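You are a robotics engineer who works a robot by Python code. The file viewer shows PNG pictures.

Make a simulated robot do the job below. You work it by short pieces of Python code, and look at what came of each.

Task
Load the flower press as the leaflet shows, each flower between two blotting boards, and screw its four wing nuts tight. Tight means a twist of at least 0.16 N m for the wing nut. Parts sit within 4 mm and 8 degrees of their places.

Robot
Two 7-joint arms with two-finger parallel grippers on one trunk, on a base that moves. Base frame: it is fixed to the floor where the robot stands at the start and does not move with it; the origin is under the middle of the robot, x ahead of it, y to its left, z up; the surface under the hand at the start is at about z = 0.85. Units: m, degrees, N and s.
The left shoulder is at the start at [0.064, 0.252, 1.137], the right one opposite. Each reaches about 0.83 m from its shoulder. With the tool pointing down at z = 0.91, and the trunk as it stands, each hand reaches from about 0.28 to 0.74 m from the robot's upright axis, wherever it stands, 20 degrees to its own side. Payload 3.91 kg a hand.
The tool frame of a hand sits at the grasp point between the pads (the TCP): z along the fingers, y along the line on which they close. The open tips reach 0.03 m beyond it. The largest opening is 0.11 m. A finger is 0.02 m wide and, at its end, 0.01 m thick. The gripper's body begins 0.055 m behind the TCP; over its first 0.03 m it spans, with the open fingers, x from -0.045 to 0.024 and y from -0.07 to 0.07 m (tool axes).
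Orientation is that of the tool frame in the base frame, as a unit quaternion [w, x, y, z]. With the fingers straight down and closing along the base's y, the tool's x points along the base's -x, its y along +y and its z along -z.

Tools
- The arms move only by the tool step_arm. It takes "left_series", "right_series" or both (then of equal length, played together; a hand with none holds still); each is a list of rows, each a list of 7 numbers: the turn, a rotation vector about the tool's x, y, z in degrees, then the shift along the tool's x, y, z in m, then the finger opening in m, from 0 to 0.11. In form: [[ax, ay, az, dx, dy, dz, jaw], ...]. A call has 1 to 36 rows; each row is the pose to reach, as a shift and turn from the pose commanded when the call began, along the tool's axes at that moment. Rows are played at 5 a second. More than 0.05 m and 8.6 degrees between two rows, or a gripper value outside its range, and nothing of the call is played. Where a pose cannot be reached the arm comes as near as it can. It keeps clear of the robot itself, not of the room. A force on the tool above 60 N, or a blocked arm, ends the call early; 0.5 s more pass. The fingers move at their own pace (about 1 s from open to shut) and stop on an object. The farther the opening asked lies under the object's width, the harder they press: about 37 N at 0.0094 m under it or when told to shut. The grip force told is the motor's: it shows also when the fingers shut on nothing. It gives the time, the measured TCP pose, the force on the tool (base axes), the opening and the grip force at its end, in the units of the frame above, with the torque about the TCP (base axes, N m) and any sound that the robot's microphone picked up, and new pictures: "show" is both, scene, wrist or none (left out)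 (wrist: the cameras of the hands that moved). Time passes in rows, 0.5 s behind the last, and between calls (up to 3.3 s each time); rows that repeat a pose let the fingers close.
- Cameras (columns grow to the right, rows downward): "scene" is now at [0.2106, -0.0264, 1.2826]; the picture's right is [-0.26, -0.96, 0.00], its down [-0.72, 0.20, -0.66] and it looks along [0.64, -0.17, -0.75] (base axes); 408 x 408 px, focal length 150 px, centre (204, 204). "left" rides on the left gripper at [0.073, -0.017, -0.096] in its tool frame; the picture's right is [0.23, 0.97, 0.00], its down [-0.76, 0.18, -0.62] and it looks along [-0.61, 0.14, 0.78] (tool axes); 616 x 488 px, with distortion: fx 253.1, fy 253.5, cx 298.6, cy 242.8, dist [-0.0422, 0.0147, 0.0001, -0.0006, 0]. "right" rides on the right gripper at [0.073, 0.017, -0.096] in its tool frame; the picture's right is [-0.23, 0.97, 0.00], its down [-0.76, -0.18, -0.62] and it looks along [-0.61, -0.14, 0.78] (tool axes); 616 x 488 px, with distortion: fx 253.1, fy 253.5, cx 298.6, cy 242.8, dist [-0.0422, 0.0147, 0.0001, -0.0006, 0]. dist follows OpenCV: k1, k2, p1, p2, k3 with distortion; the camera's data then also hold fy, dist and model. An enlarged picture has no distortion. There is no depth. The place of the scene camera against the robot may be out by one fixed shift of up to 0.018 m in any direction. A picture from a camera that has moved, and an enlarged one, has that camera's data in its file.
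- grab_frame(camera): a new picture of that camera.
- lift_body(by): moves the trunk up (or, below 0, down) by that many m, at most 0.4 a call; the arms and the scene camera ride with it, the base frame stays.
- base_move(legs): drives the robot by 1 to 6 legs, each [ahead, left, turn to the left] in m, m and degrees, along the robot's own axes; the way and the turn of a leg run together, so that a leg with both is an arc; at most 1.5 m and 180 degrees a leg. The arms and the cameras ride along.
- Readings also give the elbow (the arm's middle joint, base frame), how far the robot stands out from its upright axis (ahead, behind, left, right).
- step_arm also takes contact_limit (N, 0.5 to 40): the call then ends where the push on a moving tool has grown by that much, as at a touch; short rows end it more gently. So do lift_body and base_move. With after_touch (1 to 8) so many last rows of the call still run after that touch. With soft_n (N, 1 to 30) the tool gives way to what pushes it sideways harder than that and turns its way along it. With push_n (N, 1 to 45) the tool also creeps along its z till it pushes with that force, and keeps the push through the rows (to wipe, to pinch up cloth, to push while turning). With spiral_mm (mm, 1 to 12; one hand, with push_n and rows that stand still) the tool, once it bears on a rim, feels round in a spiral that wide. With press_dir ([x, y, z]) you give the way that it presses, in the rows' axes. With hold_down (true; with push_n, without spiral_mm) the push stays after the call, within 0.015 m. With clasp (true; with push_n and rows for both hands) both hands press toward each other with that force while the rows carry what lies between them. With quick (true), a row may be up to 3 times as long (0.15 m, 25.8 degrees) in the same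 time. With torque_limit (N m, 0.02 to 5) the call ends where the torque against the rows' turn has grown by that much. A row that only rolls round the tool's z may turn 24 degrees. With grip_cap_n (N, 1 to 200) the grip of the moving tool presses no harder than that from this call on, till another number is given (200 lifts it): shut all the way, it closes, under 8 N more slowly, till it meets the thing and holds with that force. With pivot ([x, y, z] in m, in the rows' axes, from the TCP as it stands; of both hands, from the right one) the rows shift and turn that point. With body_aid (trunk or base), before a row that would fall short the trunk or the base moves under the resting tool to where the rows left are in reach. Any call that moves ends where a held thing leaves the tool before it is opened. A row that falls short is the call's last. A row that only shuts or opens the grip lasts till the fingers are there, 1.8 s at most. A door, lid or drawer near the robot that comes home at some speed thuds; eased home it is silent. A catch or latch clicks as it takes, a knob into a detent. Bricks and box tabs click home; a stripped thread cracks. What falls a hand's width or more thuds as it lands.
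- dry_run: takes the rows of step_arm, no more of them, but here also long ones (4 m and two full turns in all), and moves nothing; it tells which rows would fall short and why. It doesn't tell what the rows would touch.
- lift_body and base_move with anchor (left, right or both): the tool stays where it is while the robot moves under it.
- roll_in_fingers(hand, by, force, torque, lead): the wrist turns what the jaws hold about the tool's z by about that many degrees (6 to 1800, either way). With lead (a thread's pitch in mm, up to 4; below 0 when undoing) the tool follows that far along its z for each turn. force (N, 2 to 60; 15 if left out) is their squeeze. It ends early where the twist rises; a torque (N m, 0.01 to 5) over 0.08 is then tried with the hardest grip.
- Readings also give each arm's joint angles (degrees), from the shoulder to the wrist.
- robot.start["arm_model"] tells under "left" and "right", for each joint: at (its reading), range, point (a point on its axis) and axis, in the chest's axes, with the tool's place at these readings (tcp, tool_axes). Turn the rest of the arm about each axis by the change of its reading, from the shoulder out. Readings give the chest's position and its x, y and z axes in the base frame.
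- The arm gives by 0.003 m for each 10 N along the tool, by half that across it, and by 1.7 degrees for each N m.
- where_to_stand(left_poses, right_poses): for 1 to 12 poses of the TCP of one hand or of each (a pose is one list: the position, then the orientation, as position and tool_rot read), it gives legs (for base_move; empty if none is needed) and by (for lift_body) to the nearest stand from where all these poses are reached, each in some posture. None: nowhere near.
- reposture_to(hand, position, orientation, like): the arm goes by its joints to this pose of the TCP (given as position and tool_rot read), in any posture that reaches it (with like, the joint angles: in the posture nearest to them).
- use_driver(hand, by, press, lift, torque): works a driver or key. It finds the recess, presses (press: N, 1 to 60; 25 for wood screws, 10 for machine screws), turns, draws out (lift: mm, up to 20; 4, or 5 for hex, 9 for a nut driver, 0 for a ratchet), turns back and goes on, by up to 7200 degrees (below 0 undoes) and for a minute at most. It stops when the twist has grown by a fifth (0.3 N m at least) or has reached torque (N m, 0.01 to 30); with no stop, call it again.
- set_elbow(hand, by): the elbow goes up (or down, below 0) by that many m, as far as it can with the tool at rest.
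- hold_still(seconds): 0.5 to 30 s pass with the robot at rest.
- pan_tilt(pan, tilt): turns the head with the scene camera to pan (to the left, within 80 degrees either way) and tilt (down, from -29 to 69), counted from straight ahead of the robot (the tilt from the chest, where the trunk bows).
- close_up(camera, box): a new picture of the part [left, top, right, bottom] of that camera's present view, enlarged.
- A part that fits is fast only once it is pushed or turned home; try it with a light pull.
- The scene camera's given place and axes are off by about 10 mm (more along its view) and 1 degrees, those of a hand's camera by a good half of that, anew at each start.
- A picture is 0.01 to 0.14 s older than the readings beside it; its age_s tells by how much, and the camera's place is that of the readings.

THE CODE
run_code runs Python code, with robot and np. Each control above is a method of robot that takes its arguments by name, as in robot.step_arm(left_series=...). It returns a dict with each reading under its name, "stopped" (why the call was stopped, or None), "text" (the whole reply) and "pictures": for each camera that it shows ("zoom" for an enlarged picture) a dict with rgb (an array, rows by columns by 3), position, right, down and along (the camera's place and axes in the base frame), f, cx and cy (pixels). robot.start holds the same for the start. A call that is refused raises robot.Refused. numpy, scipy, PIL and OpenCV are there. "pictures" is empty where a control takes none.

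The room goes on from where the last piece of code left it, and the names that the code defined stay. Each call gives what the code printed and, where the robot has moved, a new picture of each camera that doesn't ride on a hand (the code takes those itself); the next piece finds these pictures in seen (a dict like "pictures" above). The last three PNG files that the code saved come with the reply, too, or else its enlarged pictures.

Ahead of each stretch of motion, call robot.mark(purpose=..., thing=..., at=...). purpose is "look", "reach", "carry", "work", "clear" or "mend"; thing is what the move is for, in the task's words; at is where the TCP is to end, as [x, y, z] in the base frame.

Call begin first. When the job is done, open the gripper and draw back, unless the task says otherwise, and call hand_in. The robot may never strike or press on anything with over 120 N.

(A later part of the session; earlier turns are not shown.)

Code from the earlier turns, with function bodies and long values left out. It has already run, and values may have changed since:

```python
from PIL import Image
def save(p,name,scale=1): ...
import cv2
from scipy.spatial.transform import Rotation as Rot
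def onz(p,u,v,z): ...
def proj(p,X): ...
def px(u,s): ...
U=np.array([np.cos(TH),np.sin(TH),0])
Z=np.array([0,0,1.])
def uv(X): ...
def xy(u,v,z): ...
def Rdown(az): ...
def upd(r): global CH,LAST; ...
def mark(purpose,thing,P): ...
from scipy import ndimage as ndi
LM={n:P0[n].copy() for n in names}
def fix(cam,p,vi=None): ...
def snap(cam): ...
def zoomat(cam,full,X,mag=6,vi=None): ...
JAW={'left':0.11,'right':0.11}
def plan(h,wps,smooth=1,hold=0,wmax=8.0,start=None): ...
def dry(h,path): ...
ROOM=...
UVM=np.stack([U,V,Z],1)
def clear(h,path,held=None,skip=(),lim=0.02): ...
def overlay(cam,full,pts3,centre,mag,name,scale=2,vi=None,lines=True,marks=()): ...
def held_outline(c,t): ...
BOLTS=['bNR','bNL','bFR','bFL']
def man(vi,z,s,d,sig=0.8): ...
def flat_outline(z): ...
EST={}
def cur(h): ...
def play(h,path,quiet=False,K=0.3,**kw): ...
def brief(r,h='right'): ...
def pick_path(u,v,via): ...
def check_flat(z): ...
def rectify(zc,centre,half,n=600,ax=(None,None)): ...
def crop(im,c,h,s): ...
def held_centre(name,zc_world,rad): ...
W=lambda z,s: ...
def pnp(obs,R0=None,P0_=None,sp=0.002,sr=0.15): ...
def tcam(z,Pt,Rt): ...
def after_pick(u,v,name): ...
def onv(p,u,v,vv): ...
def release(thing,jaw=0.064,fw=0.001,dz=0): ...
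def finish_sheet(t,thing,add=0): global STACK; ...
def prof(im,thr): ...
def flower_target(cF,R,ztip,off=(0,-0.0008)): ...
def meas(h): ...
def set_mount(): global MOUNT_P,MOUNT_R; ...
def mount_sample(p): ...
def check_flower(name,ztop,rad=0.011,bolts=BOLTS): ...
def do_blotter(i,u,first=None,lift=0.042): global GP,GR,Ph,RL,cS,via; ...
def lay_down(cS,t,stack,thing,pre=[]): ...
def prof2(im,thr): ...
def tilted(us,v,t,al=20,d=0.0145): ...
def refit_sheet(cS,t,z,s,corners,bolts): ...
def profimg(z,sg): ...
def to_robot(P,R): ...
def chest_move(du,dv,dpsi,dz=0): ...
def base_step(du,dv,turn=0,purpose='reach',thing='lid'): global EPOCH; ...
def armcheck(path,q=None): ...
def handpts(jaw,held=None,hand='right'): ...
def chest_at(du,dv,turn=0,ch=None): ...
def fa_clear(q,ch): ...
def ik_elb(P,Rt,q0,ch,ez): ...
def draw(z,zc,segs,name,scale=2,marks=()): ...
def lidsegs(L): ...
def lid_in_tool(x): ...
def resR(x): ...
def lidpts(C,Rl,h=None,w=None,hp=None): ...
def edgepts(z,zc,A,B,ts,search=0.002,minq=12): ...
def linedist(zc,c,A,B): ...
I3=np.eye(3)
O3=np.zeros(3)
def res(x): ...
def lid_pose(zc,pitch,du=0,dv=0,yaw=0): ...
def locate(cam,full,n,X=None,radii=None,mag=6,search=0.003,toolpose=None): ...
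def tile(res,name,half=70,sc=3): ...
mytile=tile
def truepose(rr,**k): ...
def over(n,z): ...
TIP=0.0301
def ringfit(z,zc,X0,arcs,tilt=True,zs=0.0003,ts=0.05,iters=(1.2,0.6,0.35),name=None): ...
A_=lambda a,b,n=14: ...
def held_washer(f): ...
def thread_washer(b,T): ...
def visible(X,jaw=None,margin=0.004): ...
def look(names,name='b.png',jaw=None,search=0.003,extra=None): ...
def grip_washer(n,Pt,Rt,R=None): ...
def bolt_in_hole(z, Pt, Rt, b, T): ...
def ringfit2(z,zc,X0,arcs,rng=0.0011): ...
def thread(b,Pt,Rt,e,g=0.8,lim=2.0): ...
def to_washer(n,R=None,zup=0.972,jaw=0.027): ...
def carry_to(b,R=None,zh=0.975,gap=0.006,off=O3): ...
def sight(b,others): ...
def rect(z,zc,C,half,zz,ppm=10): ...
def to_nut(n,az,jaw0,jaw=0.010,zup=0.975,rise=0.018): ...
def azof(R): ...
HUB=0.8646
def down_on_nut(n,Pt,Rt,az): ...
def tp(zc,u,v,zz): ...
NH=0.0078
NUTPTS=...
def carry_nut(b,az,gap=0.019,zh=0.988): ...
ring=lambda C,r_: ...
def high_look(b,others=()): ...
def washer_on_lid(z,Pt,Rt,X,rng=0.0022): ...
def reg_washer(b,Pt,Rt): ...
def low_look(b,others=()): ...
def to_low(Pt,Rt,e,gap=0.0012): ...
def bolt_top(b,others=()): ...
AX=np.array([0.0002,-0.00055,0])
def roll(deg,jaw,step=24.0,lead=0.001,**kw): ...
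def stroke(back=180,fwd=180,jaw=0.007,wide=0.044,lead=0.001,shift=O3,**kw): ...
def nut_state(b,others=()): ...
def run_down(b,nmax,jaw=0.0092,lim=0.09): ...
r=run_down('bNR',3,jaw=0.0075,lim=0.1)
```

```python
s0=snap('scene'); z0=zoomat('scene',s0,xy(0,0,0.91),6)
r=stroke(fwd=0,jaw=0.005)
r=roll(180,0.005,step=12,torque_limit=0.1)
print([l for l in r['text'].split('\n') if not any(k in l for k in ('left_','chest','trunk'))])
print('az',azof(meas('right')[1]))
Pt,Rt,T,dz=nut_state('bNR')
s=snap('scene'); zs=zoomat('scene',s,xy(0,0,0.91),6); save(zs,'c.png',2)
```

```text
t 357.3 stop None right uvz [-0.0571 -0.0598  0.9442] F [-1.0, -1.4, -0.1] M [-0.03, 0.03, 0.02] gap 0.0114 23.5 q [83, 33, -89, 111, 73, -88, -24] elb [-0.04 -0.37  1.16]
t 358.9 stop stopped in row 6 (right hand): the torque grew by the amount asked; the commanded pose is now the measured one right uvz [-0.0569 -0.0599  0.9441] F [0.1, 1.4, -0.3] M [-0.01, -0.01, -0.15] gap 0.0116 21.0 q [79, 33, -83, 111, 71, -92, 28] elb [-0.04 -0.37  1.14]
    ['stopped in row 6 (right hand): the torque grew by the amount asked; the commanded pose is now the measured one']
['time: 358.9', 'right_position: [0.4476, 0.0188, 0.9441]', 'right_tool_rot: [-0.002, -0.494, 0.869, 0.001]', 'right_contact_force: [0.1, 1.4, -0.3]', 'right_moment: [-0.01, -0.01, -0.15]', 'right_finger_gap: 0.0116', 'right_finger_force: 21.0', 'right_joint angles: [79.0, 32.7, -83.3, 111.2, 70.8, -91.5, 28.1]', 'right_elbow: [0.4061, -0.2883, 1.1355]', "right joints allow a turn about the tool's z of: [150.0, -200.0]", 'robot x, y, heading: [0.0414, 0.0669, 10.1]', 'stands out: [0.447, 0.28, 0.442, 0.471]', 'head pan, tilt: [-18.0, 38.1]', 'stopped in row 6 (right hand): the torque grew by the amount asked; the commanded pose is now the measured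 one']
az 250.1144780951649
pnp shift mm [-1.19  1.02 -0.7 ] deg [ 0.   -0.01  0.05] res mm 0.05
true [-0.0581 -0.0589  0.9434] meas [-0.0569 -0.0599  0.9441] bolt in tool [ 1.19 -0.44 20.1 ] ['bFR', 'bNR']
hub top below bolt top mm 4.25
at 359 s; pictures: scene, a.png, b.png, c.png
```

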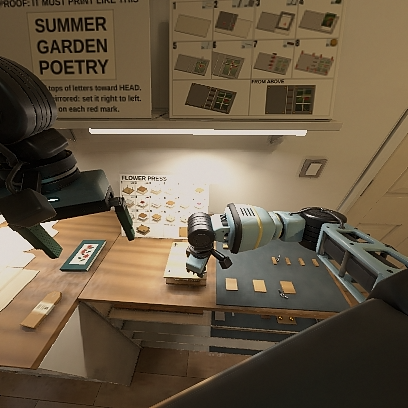

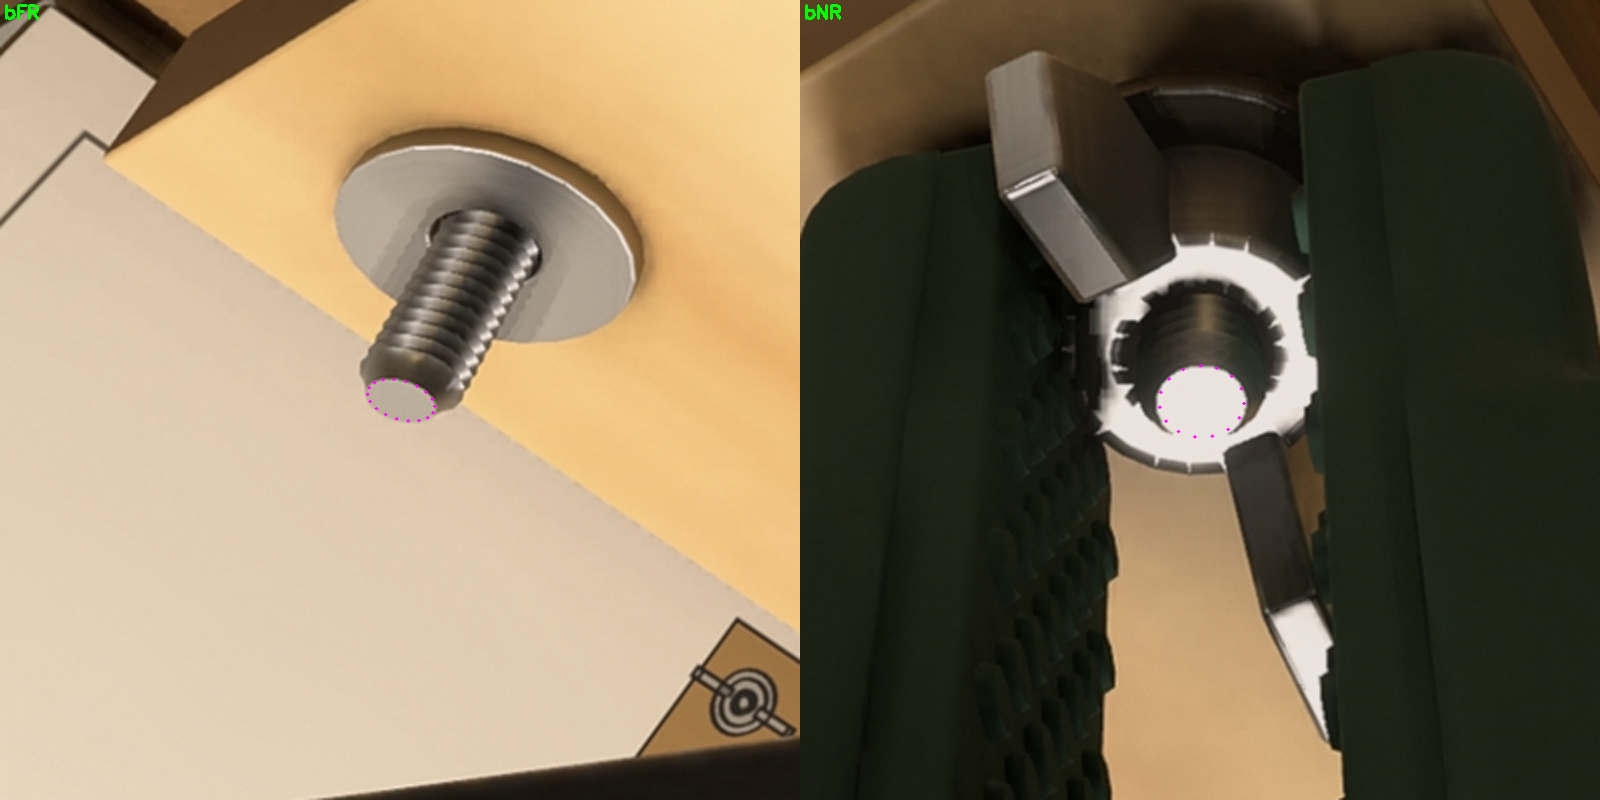

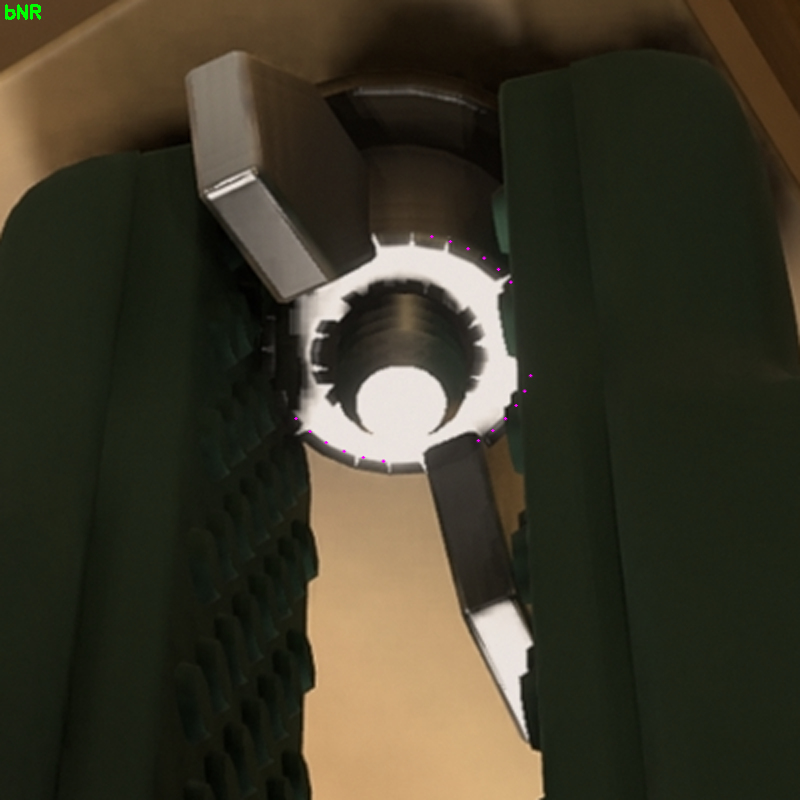

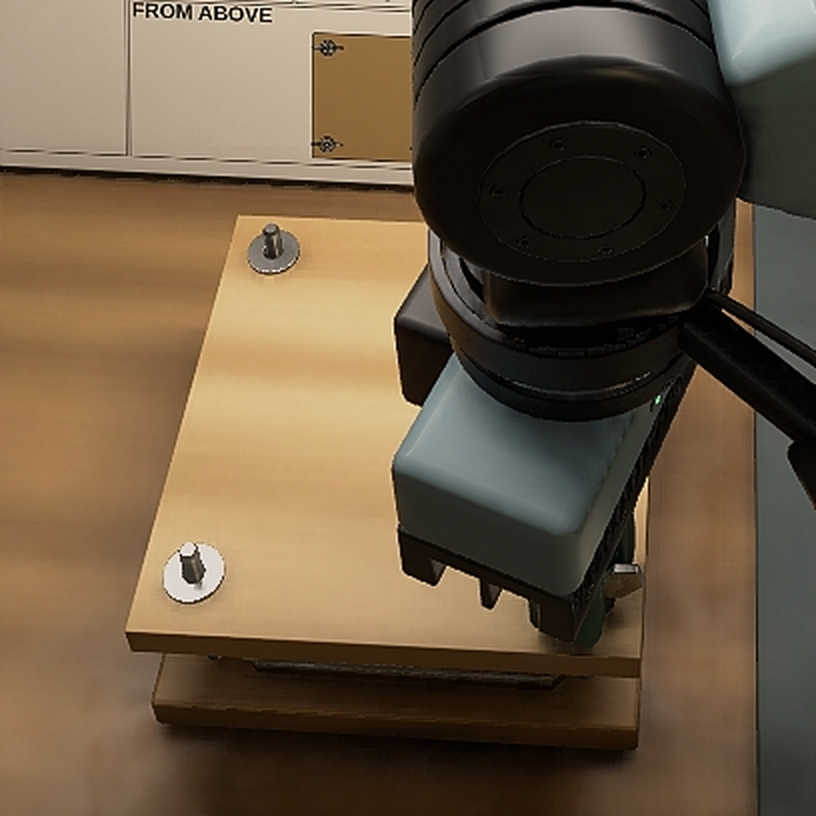

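```python
def step(deg,dz=0.0,jaw=0.0,n=1,**kw):
    P0_,R0_=cur('right'); rw=[[0,0,float(deg*(i+1)/n),0,0,float(dz*(i+1)/n),jaw] for i in range(n)]
    r=upd(robot.step_arm(right_series=rw,**kw)); JAW['right']=jaw
    EST['right']=(P0_+R0_[:,2]*dz,R0_@Rot.from_rotvec([0,0,np.radians(deg)]).as_matrix())
    print('t',r['time'],'az %.1f'%azof(meas('right')[1]),'F',r['right_contact_force'],'M',r['right_moment'],'gap',r['right_finger_gap'],r['right_finger_force'],r['stopped'],[l for l in r['text'].split('\n') if 'sound' in l or 'heard' in l or 'micro' in l])
    return r
EST['right']=(Pt,Rt)
mark('work','wing nut',Pt)
r=step(3,0.002,n=2)
for i in range(4):
    if r['right_moment'][2]>0.22: break
    r=step(3)
Pt,Rt,T,dz=nut_state('bNR')
```

```text
t 359.7 az 247.1 F [0.2, 0.7, 5.3] M [0.03, -0.03, -0.08] gap 0.0113 37.1 None []
t 360.2 az 244.5 F [-0.6, 1.4, 3.8] M [-0.02, -0.08, 0.02] gap 0.0113 37.4 None []
t 360.6 az 241.6 F [1.0, -0.7, 4.3] M [0.01, 0.03, 0.14] gap 0.0113 37.0 None []
t 361.1 az 238.7 F [-0.4, 0.1, 3.9] M [-0.02, 0.03, 0.3] gap 0.0113 36.2 None []
pnp shift mm [0.69 0.43 0.45] deg [ 0.   -0.01  0.  ] res mm 0.07
true [-0.0574 -0.0585  0.9418] meas [-0.057  -0.0598  0.9438] bolt in tool [ 1.95 -0.32 18.55] ['bNR']
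hub top below bolt top mm 4.4
at 361 s; pictures: scene, a.png, b.png
```

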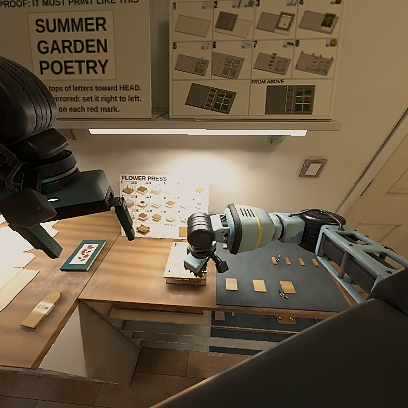

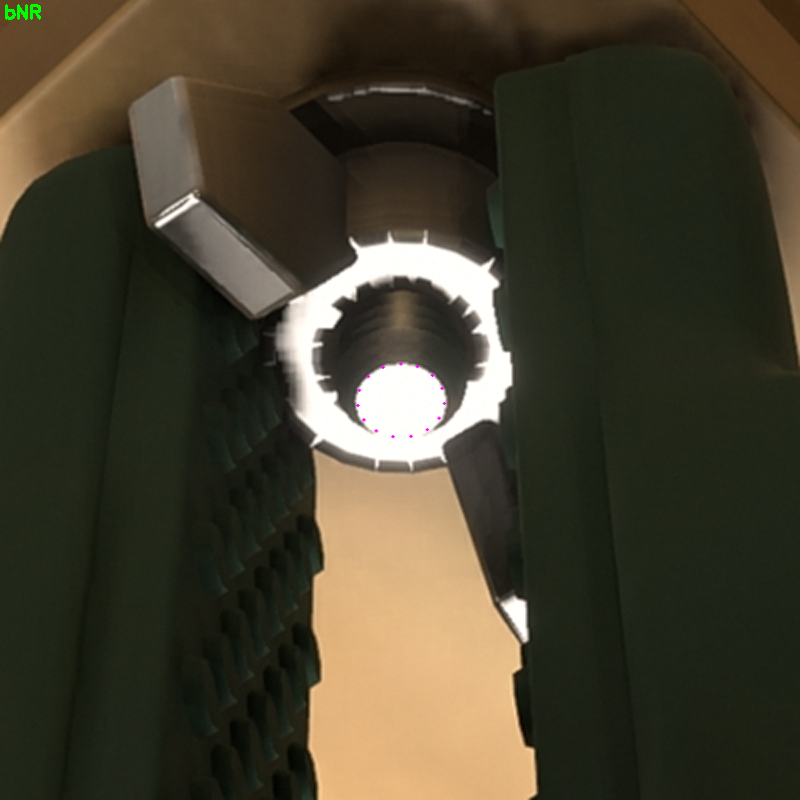

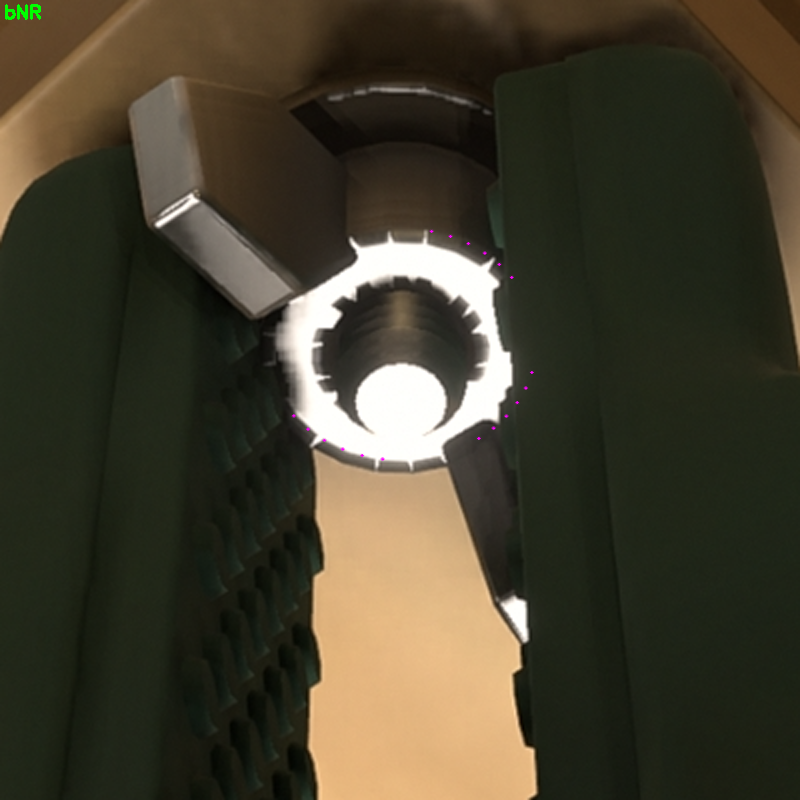

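```python
s=snap('scene'); rs={n:locate('scene',s,n,search=0.005) for n in ['bNL','bFL','n3','n4','n2']}
for n,d_ in rs.items(): print('S',n,np.round((d_['X']-LM[n])@UVM*1000,2),round(d_['q'],1))
mytile(rs,'a.png',50,3)
z=rs['n2']['z']; im=rect(z,fix('scene',z),LM['n2'],0.025,0.874); cv2.circle(im,(250,250),3,(0,255,0),-1); Image.fromarray(im).save('b.png')
```

```text
S bNL [ 0.49 -1.16  0.  ] 2.4
S bFL [ 0.21 -1.66  0.  ] 1.7
S n3 [0.18 0.92 0.  ] 1.6
S n4 [0.66 0.49 0.  ] 1.9
S n2 [5.52 4.4  0.  ] 2.5
at 361 s; pictures: a.png, b.png
```

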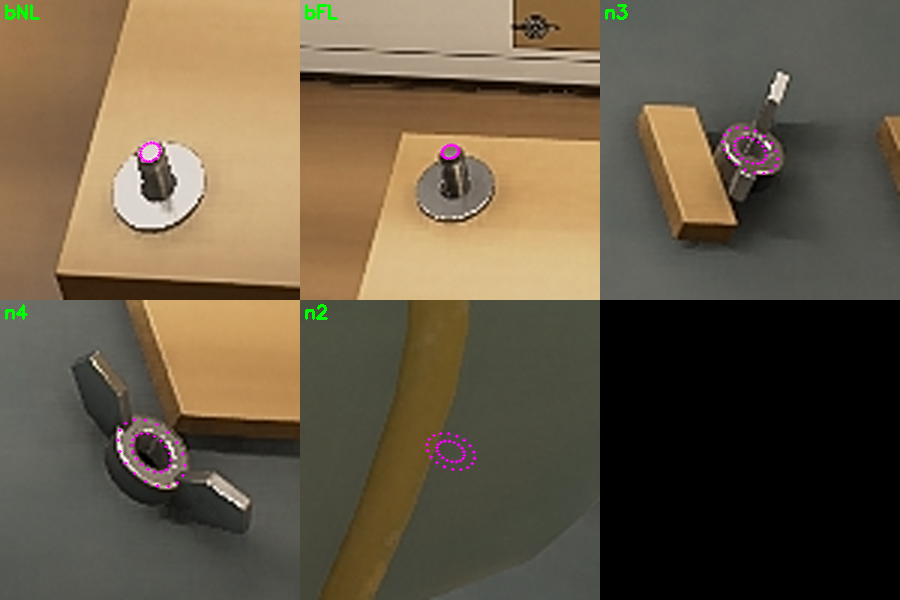

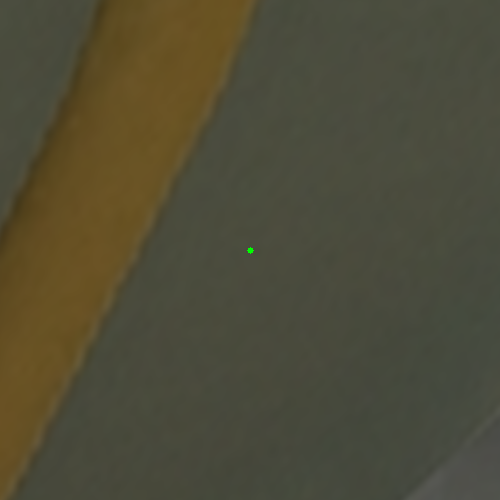

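```python
DONE={'bNR'}
def add_nut_box(b):
    q=uv(LM[b]); ROOM[b]=([q[0]-0.019,q[1]-0.019,0.9],[q[0]+0.019,q[1]+0.019,0.929])
for n in ('n1',): ROOM.pop(n,None)
Pc,Rc=meas('right'); Pc=cur('right')[0]; Rc=cur('right')[1]
path=to_nut('n2',253,0.02,jaw=0.02,zup=0.985,rise=0.024)
clear('right',path[1:],skip=('bNR',),lim=0.03); armcheck(path); print(dry('right',path))
mark('clear','wing nut',Pc+0.024*Z); r=play('right',[(Pc+0.001*Z,Rc,0.02)],K=0)
add_nut_box('bNR')
mark('reach','wing nut',over('n2',0.8592+TIP)); r=play('right',path,K=0.1)
s=snap('scene'); zs=zoomat('scene',s,xy(0,0,0.91),6); save(zs,'a.png',2)
f=snap('right'); save(f,'c.png',1.5); z=zoomat('right',f,LM['n2'],5); save(z,'b.png',2)
```

```text
clearance mm: {'fing-n2': (5.8, 14), 'fing-plid': (9.0, 0), 'fing-railC': (9.2, 14), 'fing-stack': (20.0, 0), 'fing-mat': (24.3, 14)} rows 16
forearm clearance (0.109, 'shelf', 9, 0.25) end q [ 75.  61. -78.  85.  79. -78. -28.] err 0.0 elbow [-0.096  -0.5238  1.1706]
every row is in reach
t 362.0 stop None right uvz [-0.0574 -0.0601  0.9427] F [0.9, -0.6, 0.1] M [0.03, 0.01, 0.02] gap 0.02 0.0 q [78, 32, -82, 111, 70, -93, 40] elb [-0.04 -0.37  1.13]
   err mm [ 0.7 -1.2  0.3] deg [-0.   -0.14  0.26]
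t 365.6 stop None right uvz [ 0.138  -0.3332  0.9122] F [-0.5, 0.2, 0.0] M [0.03, 0.0, -0.03] gap 0.02 0.0 q [75, 62, -78, 86, 79, -78, -28] elb [-0.1  -0.52  1.17]
   err mm [ 1.  -1.2  0.9] deg [ 0.24 -0.09 -0.11]
at 366 s; pictures: scene, a.png, c.png, b.png
```

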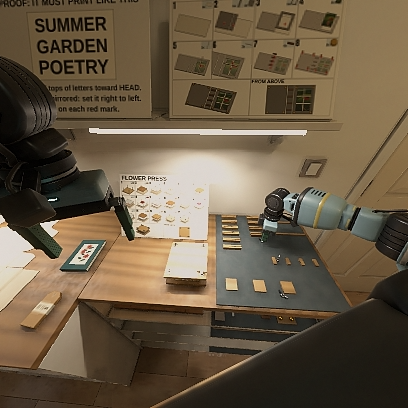

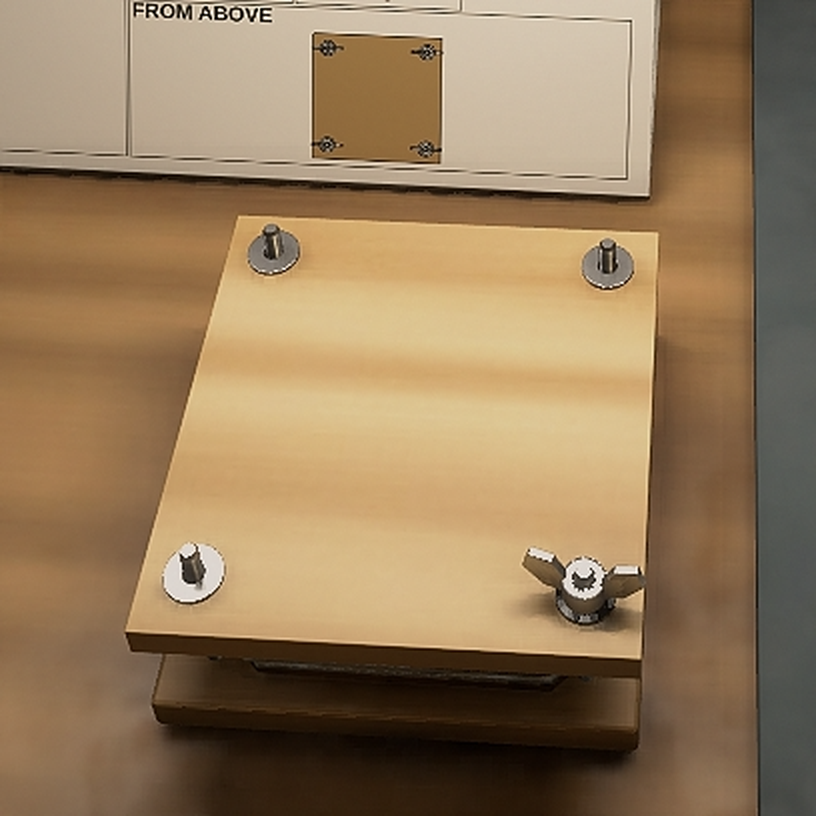

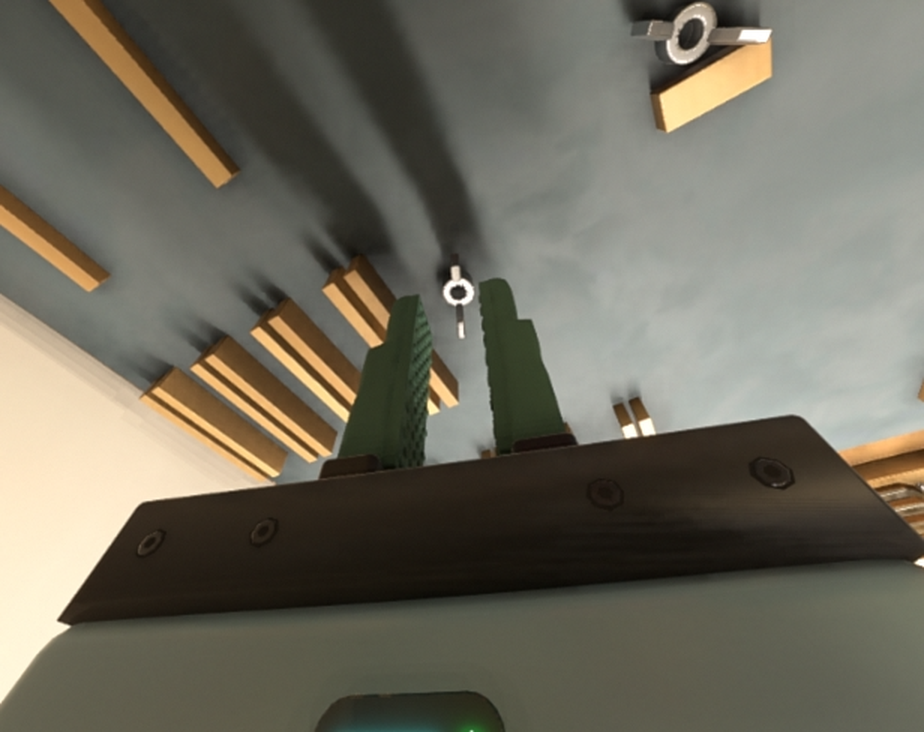

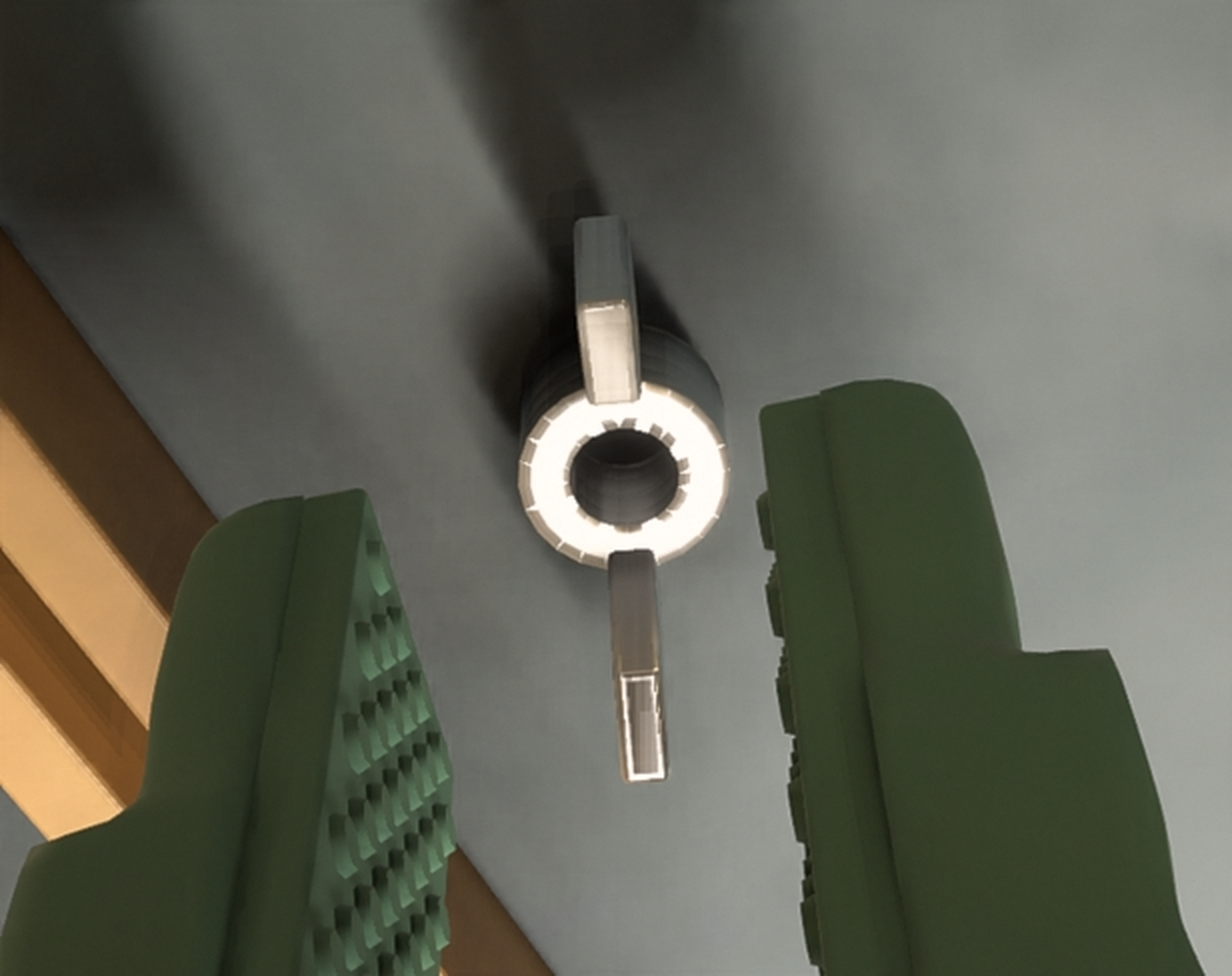

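```python
def refit_press():
    s=snap('scene'); rs={n:locate('scene',s,n,search=0.0035) for n in BOLTS}; ref={n:locate('scene',s,n) for n in ('n3','n4') if n in ROOM}
    for n,d_ in {**rs,**ref}.items(): print(n,np.round((d_['X']-LM[n])@UVM*1000,2)[:2],round(d_['q'],1),end='; ')
    print(); mytile(rs,'a.png',40,4); return rs
rs=refit_press()
f,Pt,Rt,rr=look(['n2','n3'],jaw=0.02)
zc=tcam(z,Pt,Rt); a1=onz(zc,px(603,2),px(304,2),0.874); a2=onz(zc,px(645,2),px(779,2),0.874); d=(a1-a2)@UVM
print('wing az',np.degrees(np.arctan2(d[1],d[0]))+360,'span',np.linalg.norm(d),'mid-hub',np.round(((a1+a2)/2-LM['n2'])@UVM*1000,2),'tool az',azof(Rt))
```

```text
bNR [-3.7   0.24] 1.9; bNL [ 0.49 -1.24] 1.9; bFR [-0.18 -1.48] 1.5; bFL [-0.05 -1.61] 1.6; n3 [0.2  0.61] 1.4; n4 [0.66 0.41] 1.7; 
pnp shift mm [ 0.74 -0.52 -0.97] deg [-0.01  0.   -0.03] res mm 0.05
true [ 0.1378 -0.3327  0.9104] meas [ 0.138  -0.3332  0.9122] | n2 [-0.01  0.07] 3.1; n3 [ 0.02 -0.05] 2.8; 
wing az 245.6303240532522 span 0.03175654922445819 mid-hub [0.12 0.11 9.52] tool az 252.95378483354
at 366 s; pictures: a.png, b.png
```

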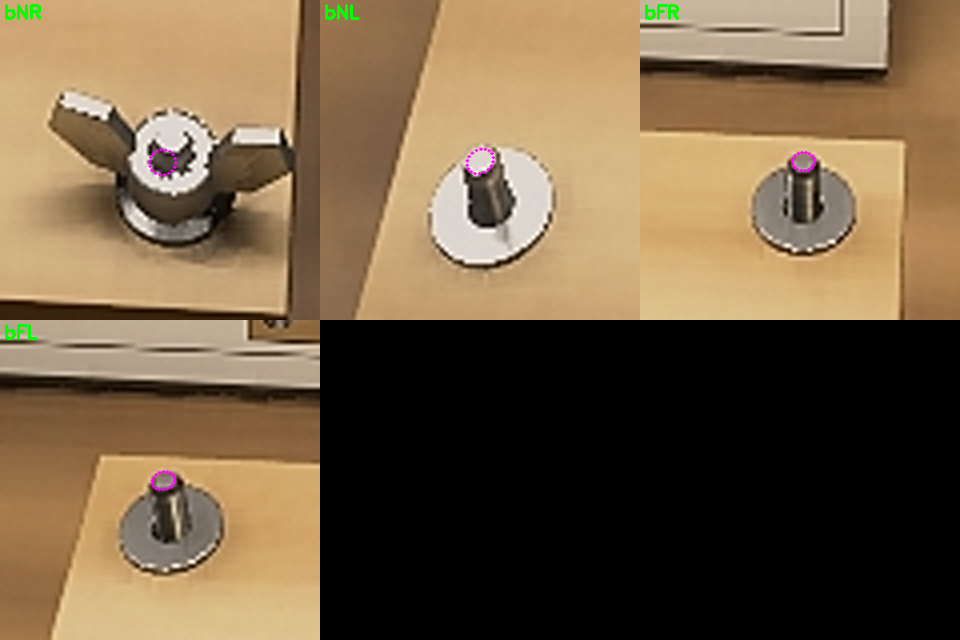

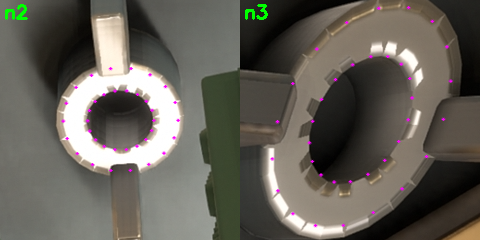

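```python
Rz=Rot.from_rotvec([0,0,np.radians(-0.25)]).as_matrix(); c0=LM['bNR'].copy()
for b in BOLTS: LM[b]=c0+Rz@(LM[b]-c0)
EST['right']=(Pt,Rt); R=Rdown(245.6); Pg=over('n2',HUB-0.0055+TIP)-R@AX
r=play('right',plan('right',[(np.r_[Pg[:2],Pt[2]-0.006],R,0.02,0.03,1),(Pg+0.004*Z,R,0.02,0.04),(Pg,R,0.02,0.02)],smooth=0,hold=1),K=0)
f,Pt,Rt,rr=look(['n2','n3'],jaw=0.02); print('hub in tool',np.round(Rt.T@(LM['n2']-Pt)*1000,2))
z=zoomat('right',f,LM['n2'],5); save(z,'a.png',2)
```

```text
t 366.7 stop None right uvz [ 0.1366 -0.3326  0.8914] F [-0.3, 0.4, -0.2] M [-0.02, 0.0, -0.04] gap 0.02 0.0 q [73, 60, -78, 84, 78, -76, -22] elb [-0.1  -0.52  1.16]
   err mm [-0.  -0.9  2.2] deg [ 0.32 -0.04  0.2 ]
pnp shift mm [0.53 0.17 0.27] deg [ 0. -0.  0.] res mm 0.01
true [ 0.1371 -0.3315  0.8895] meas [ 0.1366 -0.3326  0.8914] | n2 [-0.01 -0.  ] 3.0; 
hub in tool [ 0.57 -0.14 24.99]
at 367 s; pictures: scene, b.png, a.png
```

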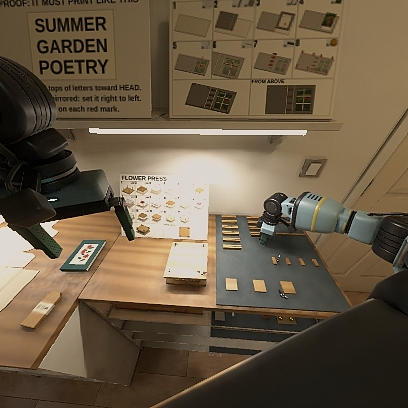

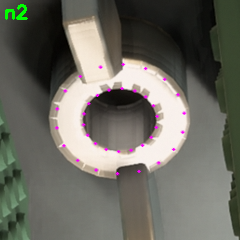

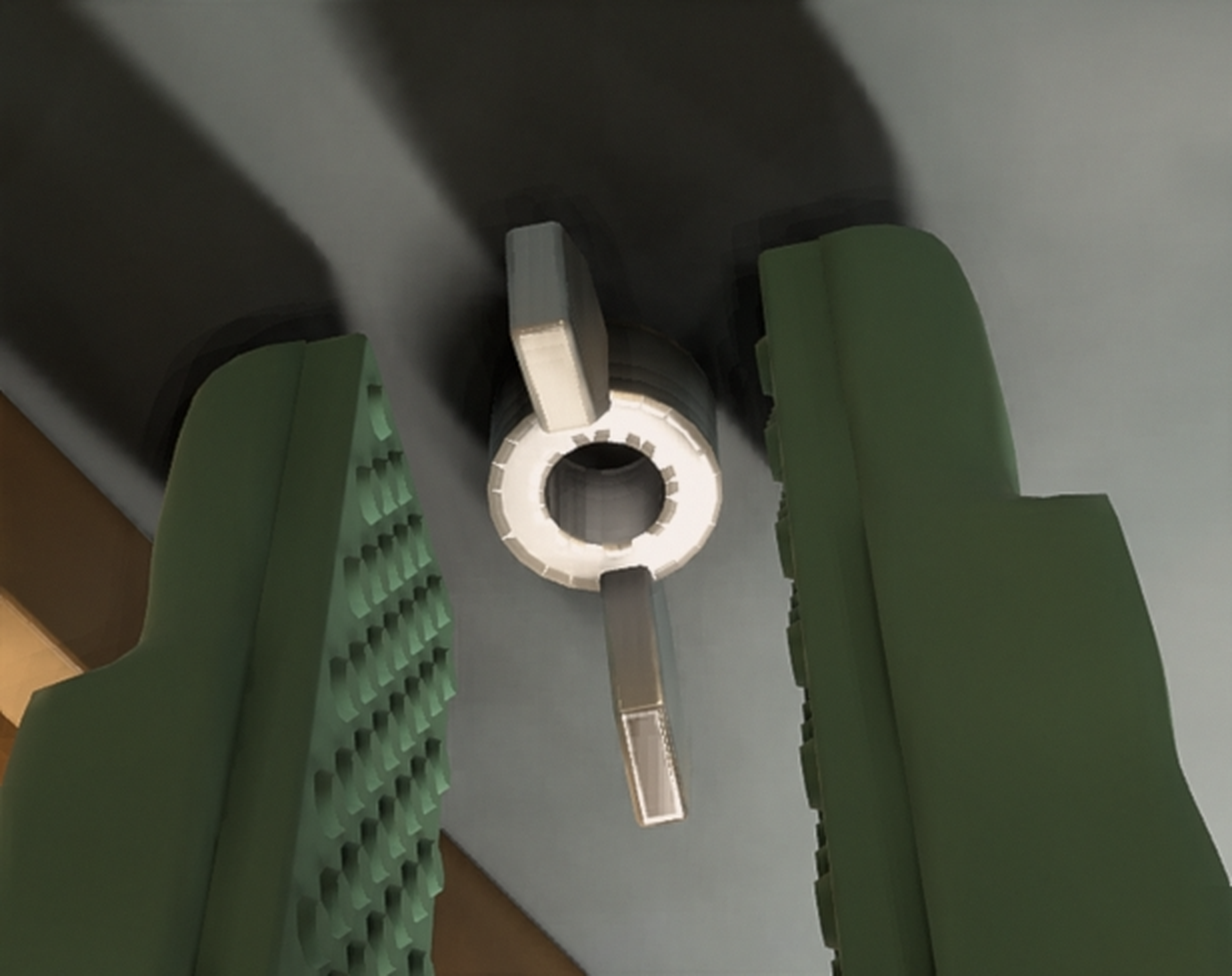

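```python
zc=tcam(z,O3,I3)
for zz in (0.0145,0.0155,0.0165):
    a1=tp(zc,px(541,2),px(328,2),zz); a2=tp(zc,px(663,2),px(823,2),zz); print(zz,'span',round(np.linalg.norm(a1-a2)*1000,2),'mid',np.round((a1+a2)*500,2))
EST['right']=(Pt,Rt); T0=Rt.T@(LM['n2']-Pt)
r=play('right',[(Pt+Rt@((T0-AX)*[1,1,0]),Rt,0.003)]*2,K=0)
def hub_in_tool(zz,name='b.png'):
    f=snap('right'); Pc,Rc=cur('right'); X=np.array([0.0002,-0.00055,zz]); z=zoomat('right',f,Pc+Rc@X,6); zc=tcam(z,O3,I3)
    Xh,sc_,pts=ringfit2(z,zc,X,[(0.0030,0,A_(0,350,24)),(0.0062,0,A_(-55,-15,8)),(0.0062,0,A_(50,150,14)),(0.0062,0,A_(205,240,8))],rng=0.0015)
    mytile({'hub':dict(z=z,c=proj(zc,Xh)[0],pts=np.repeat(pts,4,0))},name,200,2); print('hub in tool',np.round(Xh*1000,2)); return Xh,z
Xh,z=hub_in_tool(0.025)
```

```text
0.0145 span 31.38 mid [ 1.11 -0.06 14.5 ]
0.0155 span 31.67 mid [ 0.44 -0.2  15.5 ]
0.0165 span 31.97 mid [-0.23 -0.33 16.5 ]
t 367.7 stop None right uvz [ 0.1368 -0.3322  0.8905] F [-0.1, -0.6, -0.8] M [0.03, 0.04, -0.03] gap 0.0122 35.6 q [73, 61, -78, 84, 78, -76, -21] elb [-0.1  -0.52  1.16]
   err mm [ 0.2 -0.6  1. ] deg [ 0.32 -0.04  0.2 ]
hub in tool [-0.   -0.25 25.  ]
at 368 s; pictures: scene, b.png
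```

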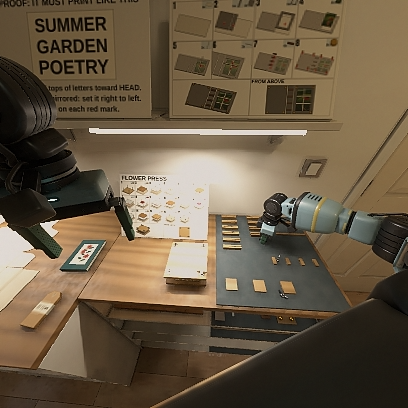

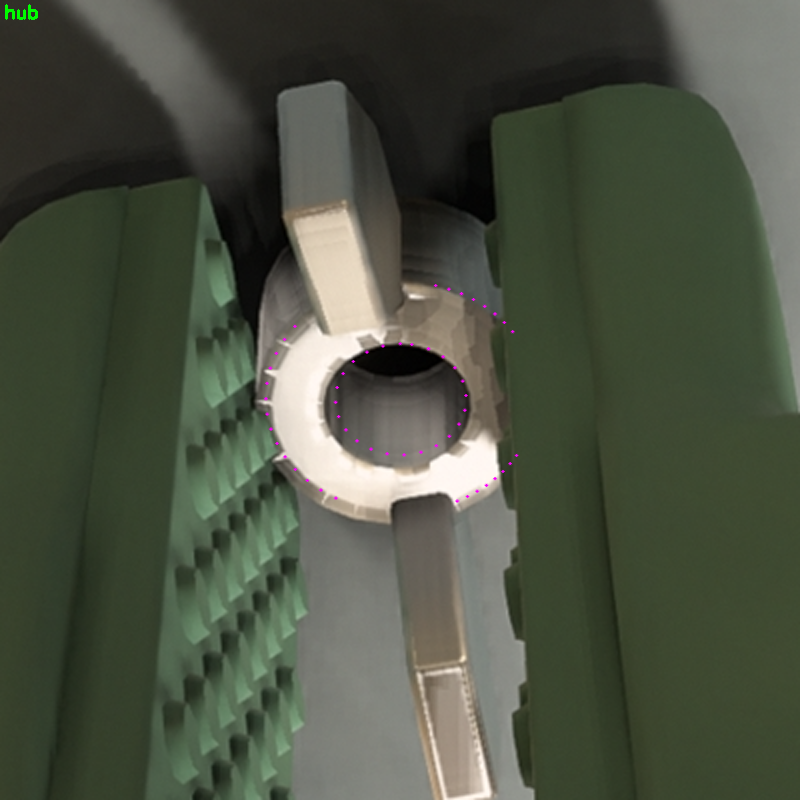

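```python
def hub_in_tool(zz,name='b.png'):
    f=snap('right'); Pc,Rc=cur('right'); X=np.array([0.0002,-0.00055,zz]); z=zoomat('right',f,Pc+Rc@X,6); zc=tcam(z,O3,I3)
    Xh,sc_,pts=ringfit2(z,zc,X,[(0.0033,0,A_(0,350,30)),(0.0065,0.0003,A_(120,160,8)),(0.0065,0.0003,A_(205,230,6))],rng=0.0015)
    mytile({'hub':dict(z=z,c=proj(zc,Xh)[0],pts=np.repeat(pts,4,0))},name,200,2); print('hub in tool',np.round(Xh*1000,2)); return Xh,z
Xh,z=hub_in_tool(0.025); NT=Xh.copy()
def carry_nut(b,az,gap=0.019,zh=0.988):
    Pc,Rc=cur('right'); a0=azof(Rc); A=lambda s:Rdown(a0+(az-a0)*s); R=A(1)
    Ph=over(b,0.9233+NT[2]+NH+gap)-(R@NT)*[1,1,0]; d=Ph-Pc; d[2]=0; n=d/np.linalg.norm(d)
    path=plan('right',[(Pc+0.018*Z,Rc,None,0.06),(Pc+0.06*Z+0.008*n,A(0.1),None,0.13),(np.r_[(Pc+0.25*d)[:2],zh],A(0.35),None,0.18),(np.r_[(Ph-0.02*n)[:2],zh],A(0.94),None,0.2),(Ph+0.005*Z-0.002*n,R,None,0.08),(Ph,R,None,0.035)],smooth=1,hold=2,wmax=8.3)
    return path,Ph
path,Ph=carry_nut('bFL',264,gap=0.019); clear('right',path[1:],NUTPTS-[0,0,0.005],skip=('n2',),lim=0.04); armcheck(path); print(dry('right',path))
```

```text
hub in tool [-0.25 -0.5  25.  ]
clearance mm: {'held-mat': (6.8, 0), 'fing-mat': (9.2, 0), 'held-table': (12.8, 0), 'fing-railC': (12.9, 0), 'body-leaf3': (14.1, 9), 'fing-table': (15.2, 0), 'held-bFL': (18.7, 15), 'held-railC': (18.7, 0), 'fing-bFL': (21.1, 15), 'held-bFR': (33.5, 10), 'held-plid': (33.7, 15), 'fing-bFR': (34.5, 10), 'fing-plid': (36.1, 15)} rows 18
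forearm clearance (0.083, 'leaf3', 12, 0.25) end q [ 87.  10. -80.  68.  74. -91.  -7.] err 0.0 elbow [-0.0393 -0.2384  1.1677]
every row is in reach
at 368 s; pictures: scene, b.png
```

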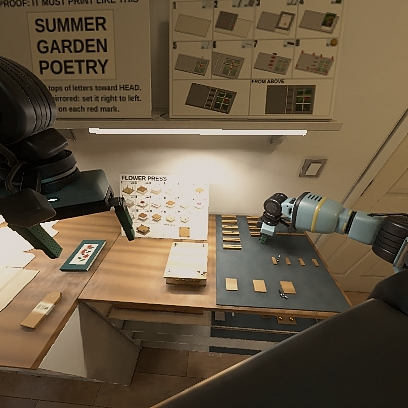

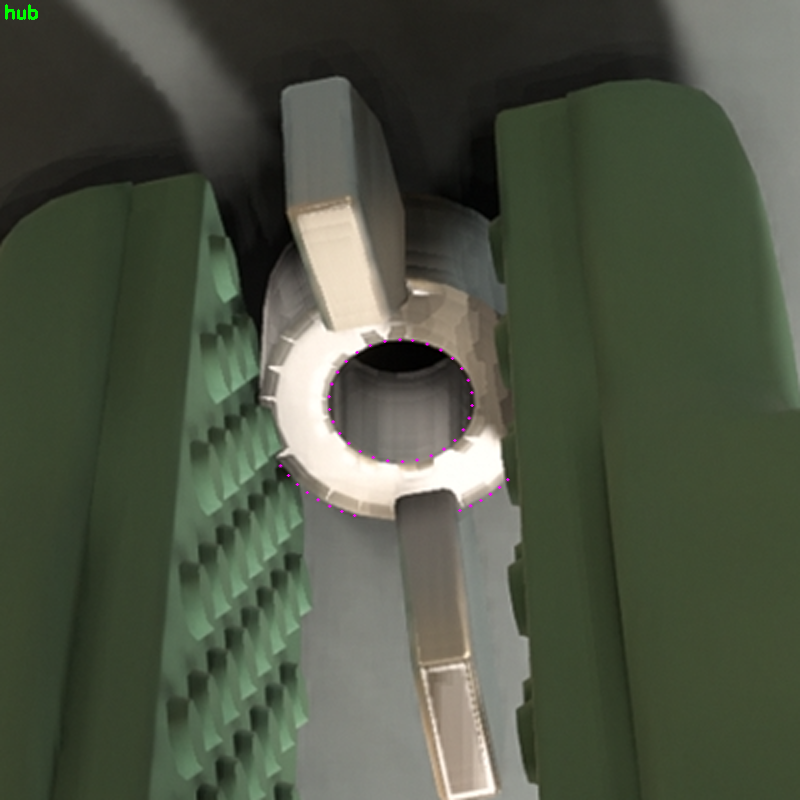

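```python
def carry_nut(b,az,gap=0.019,zh=0.988,bow=0.0):
    Pc,Rc=cur('right'); a0=azof(Rc); A=lambda s:Rdown(a0+(az-a0)*s); R=A(1)
    Ph=over(b,0.9233+NT[2]+NH+gap)-(R@NT)*[1,1,0]; d=Ph-Pc; d[2]=0; n=d/np.linalg.norm(d)
    path=plan('right',[(Pc+0.018*Z,Rc,None,0.06),(Pc+0.06*Z+0.008*n,A(0.1),None,0.13),(np.r_[(Pc+0.25*d-0.6*bow*U)[:2],zh],A(0.35),None,0.18),(np.r_[(Pc+0.6*d-bow*U)[:2],zh],A(0.68),None,0.2),(np.r_[(Ph-0.02*n)[:2],zh],A(0.95),None,0.2),(Ph+0.005*Z-0.002*n,R,None,0.08),(Ph,R,None,0.035)],smooth=1,hold=2,wmax=8.3)
    return path,Ph
path,Ph=carry_nut('bFL',264,bow=0.022); clear('right',path[1:],NUTPTS-[0,0,0.005],skip=('n2',),lim=0.04)
mark('carry','wing nut',over('bFL',0.9233+NT[2])); r=play('right',path,K=0.1); ROOM.pop('n2')
f=snap('right'); save(f,'c.png',1.5); z=zoomat('right',f,LM['bFL'],5)
Pc,Rc=cur('right'); draw(z,tcam(z,Pc,Rc),[],'b.png',marks=ring(LM['bFL'],0.0019)+ring(over('bFL',0.9111),0.009))
```

```text
clearance mm: {'held-mat': (6.8, 0), 'fing-mat': (9.2, 0), 'held-table': (12.8, 0), 'fing-railC': (12.9, 0), 'fing-table': (15.2, 0), 'held-bFL': (18.7, 15), 'held-railC': (18.7, 0), 'fing-bFL': (21.1, 15), 'held-bFR': (31.6, 10), 'body-leaf3': (32.5, 8), 'held-plid': (33.7, 15), 'fing-bFR': (34.0, 10), 'fing-plid': (36.1, 15)} rows 18
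t 371.6 stop None right uvz [0.0584 0.0552 0.9757] F [-0.4, -0.1, -1.1] M [0.01, 0.01, 0.01] gap 0.0122 35.2 q [87, 11, -80, 68, 74, -91, -7] elb [-0.04 -0.24  1.17]
   err mm [-0.1 -0.9  0.6] deg [ 0.01 -0.16 -0.11]
at 372 s; pictures: scene, c.png, b.png
```

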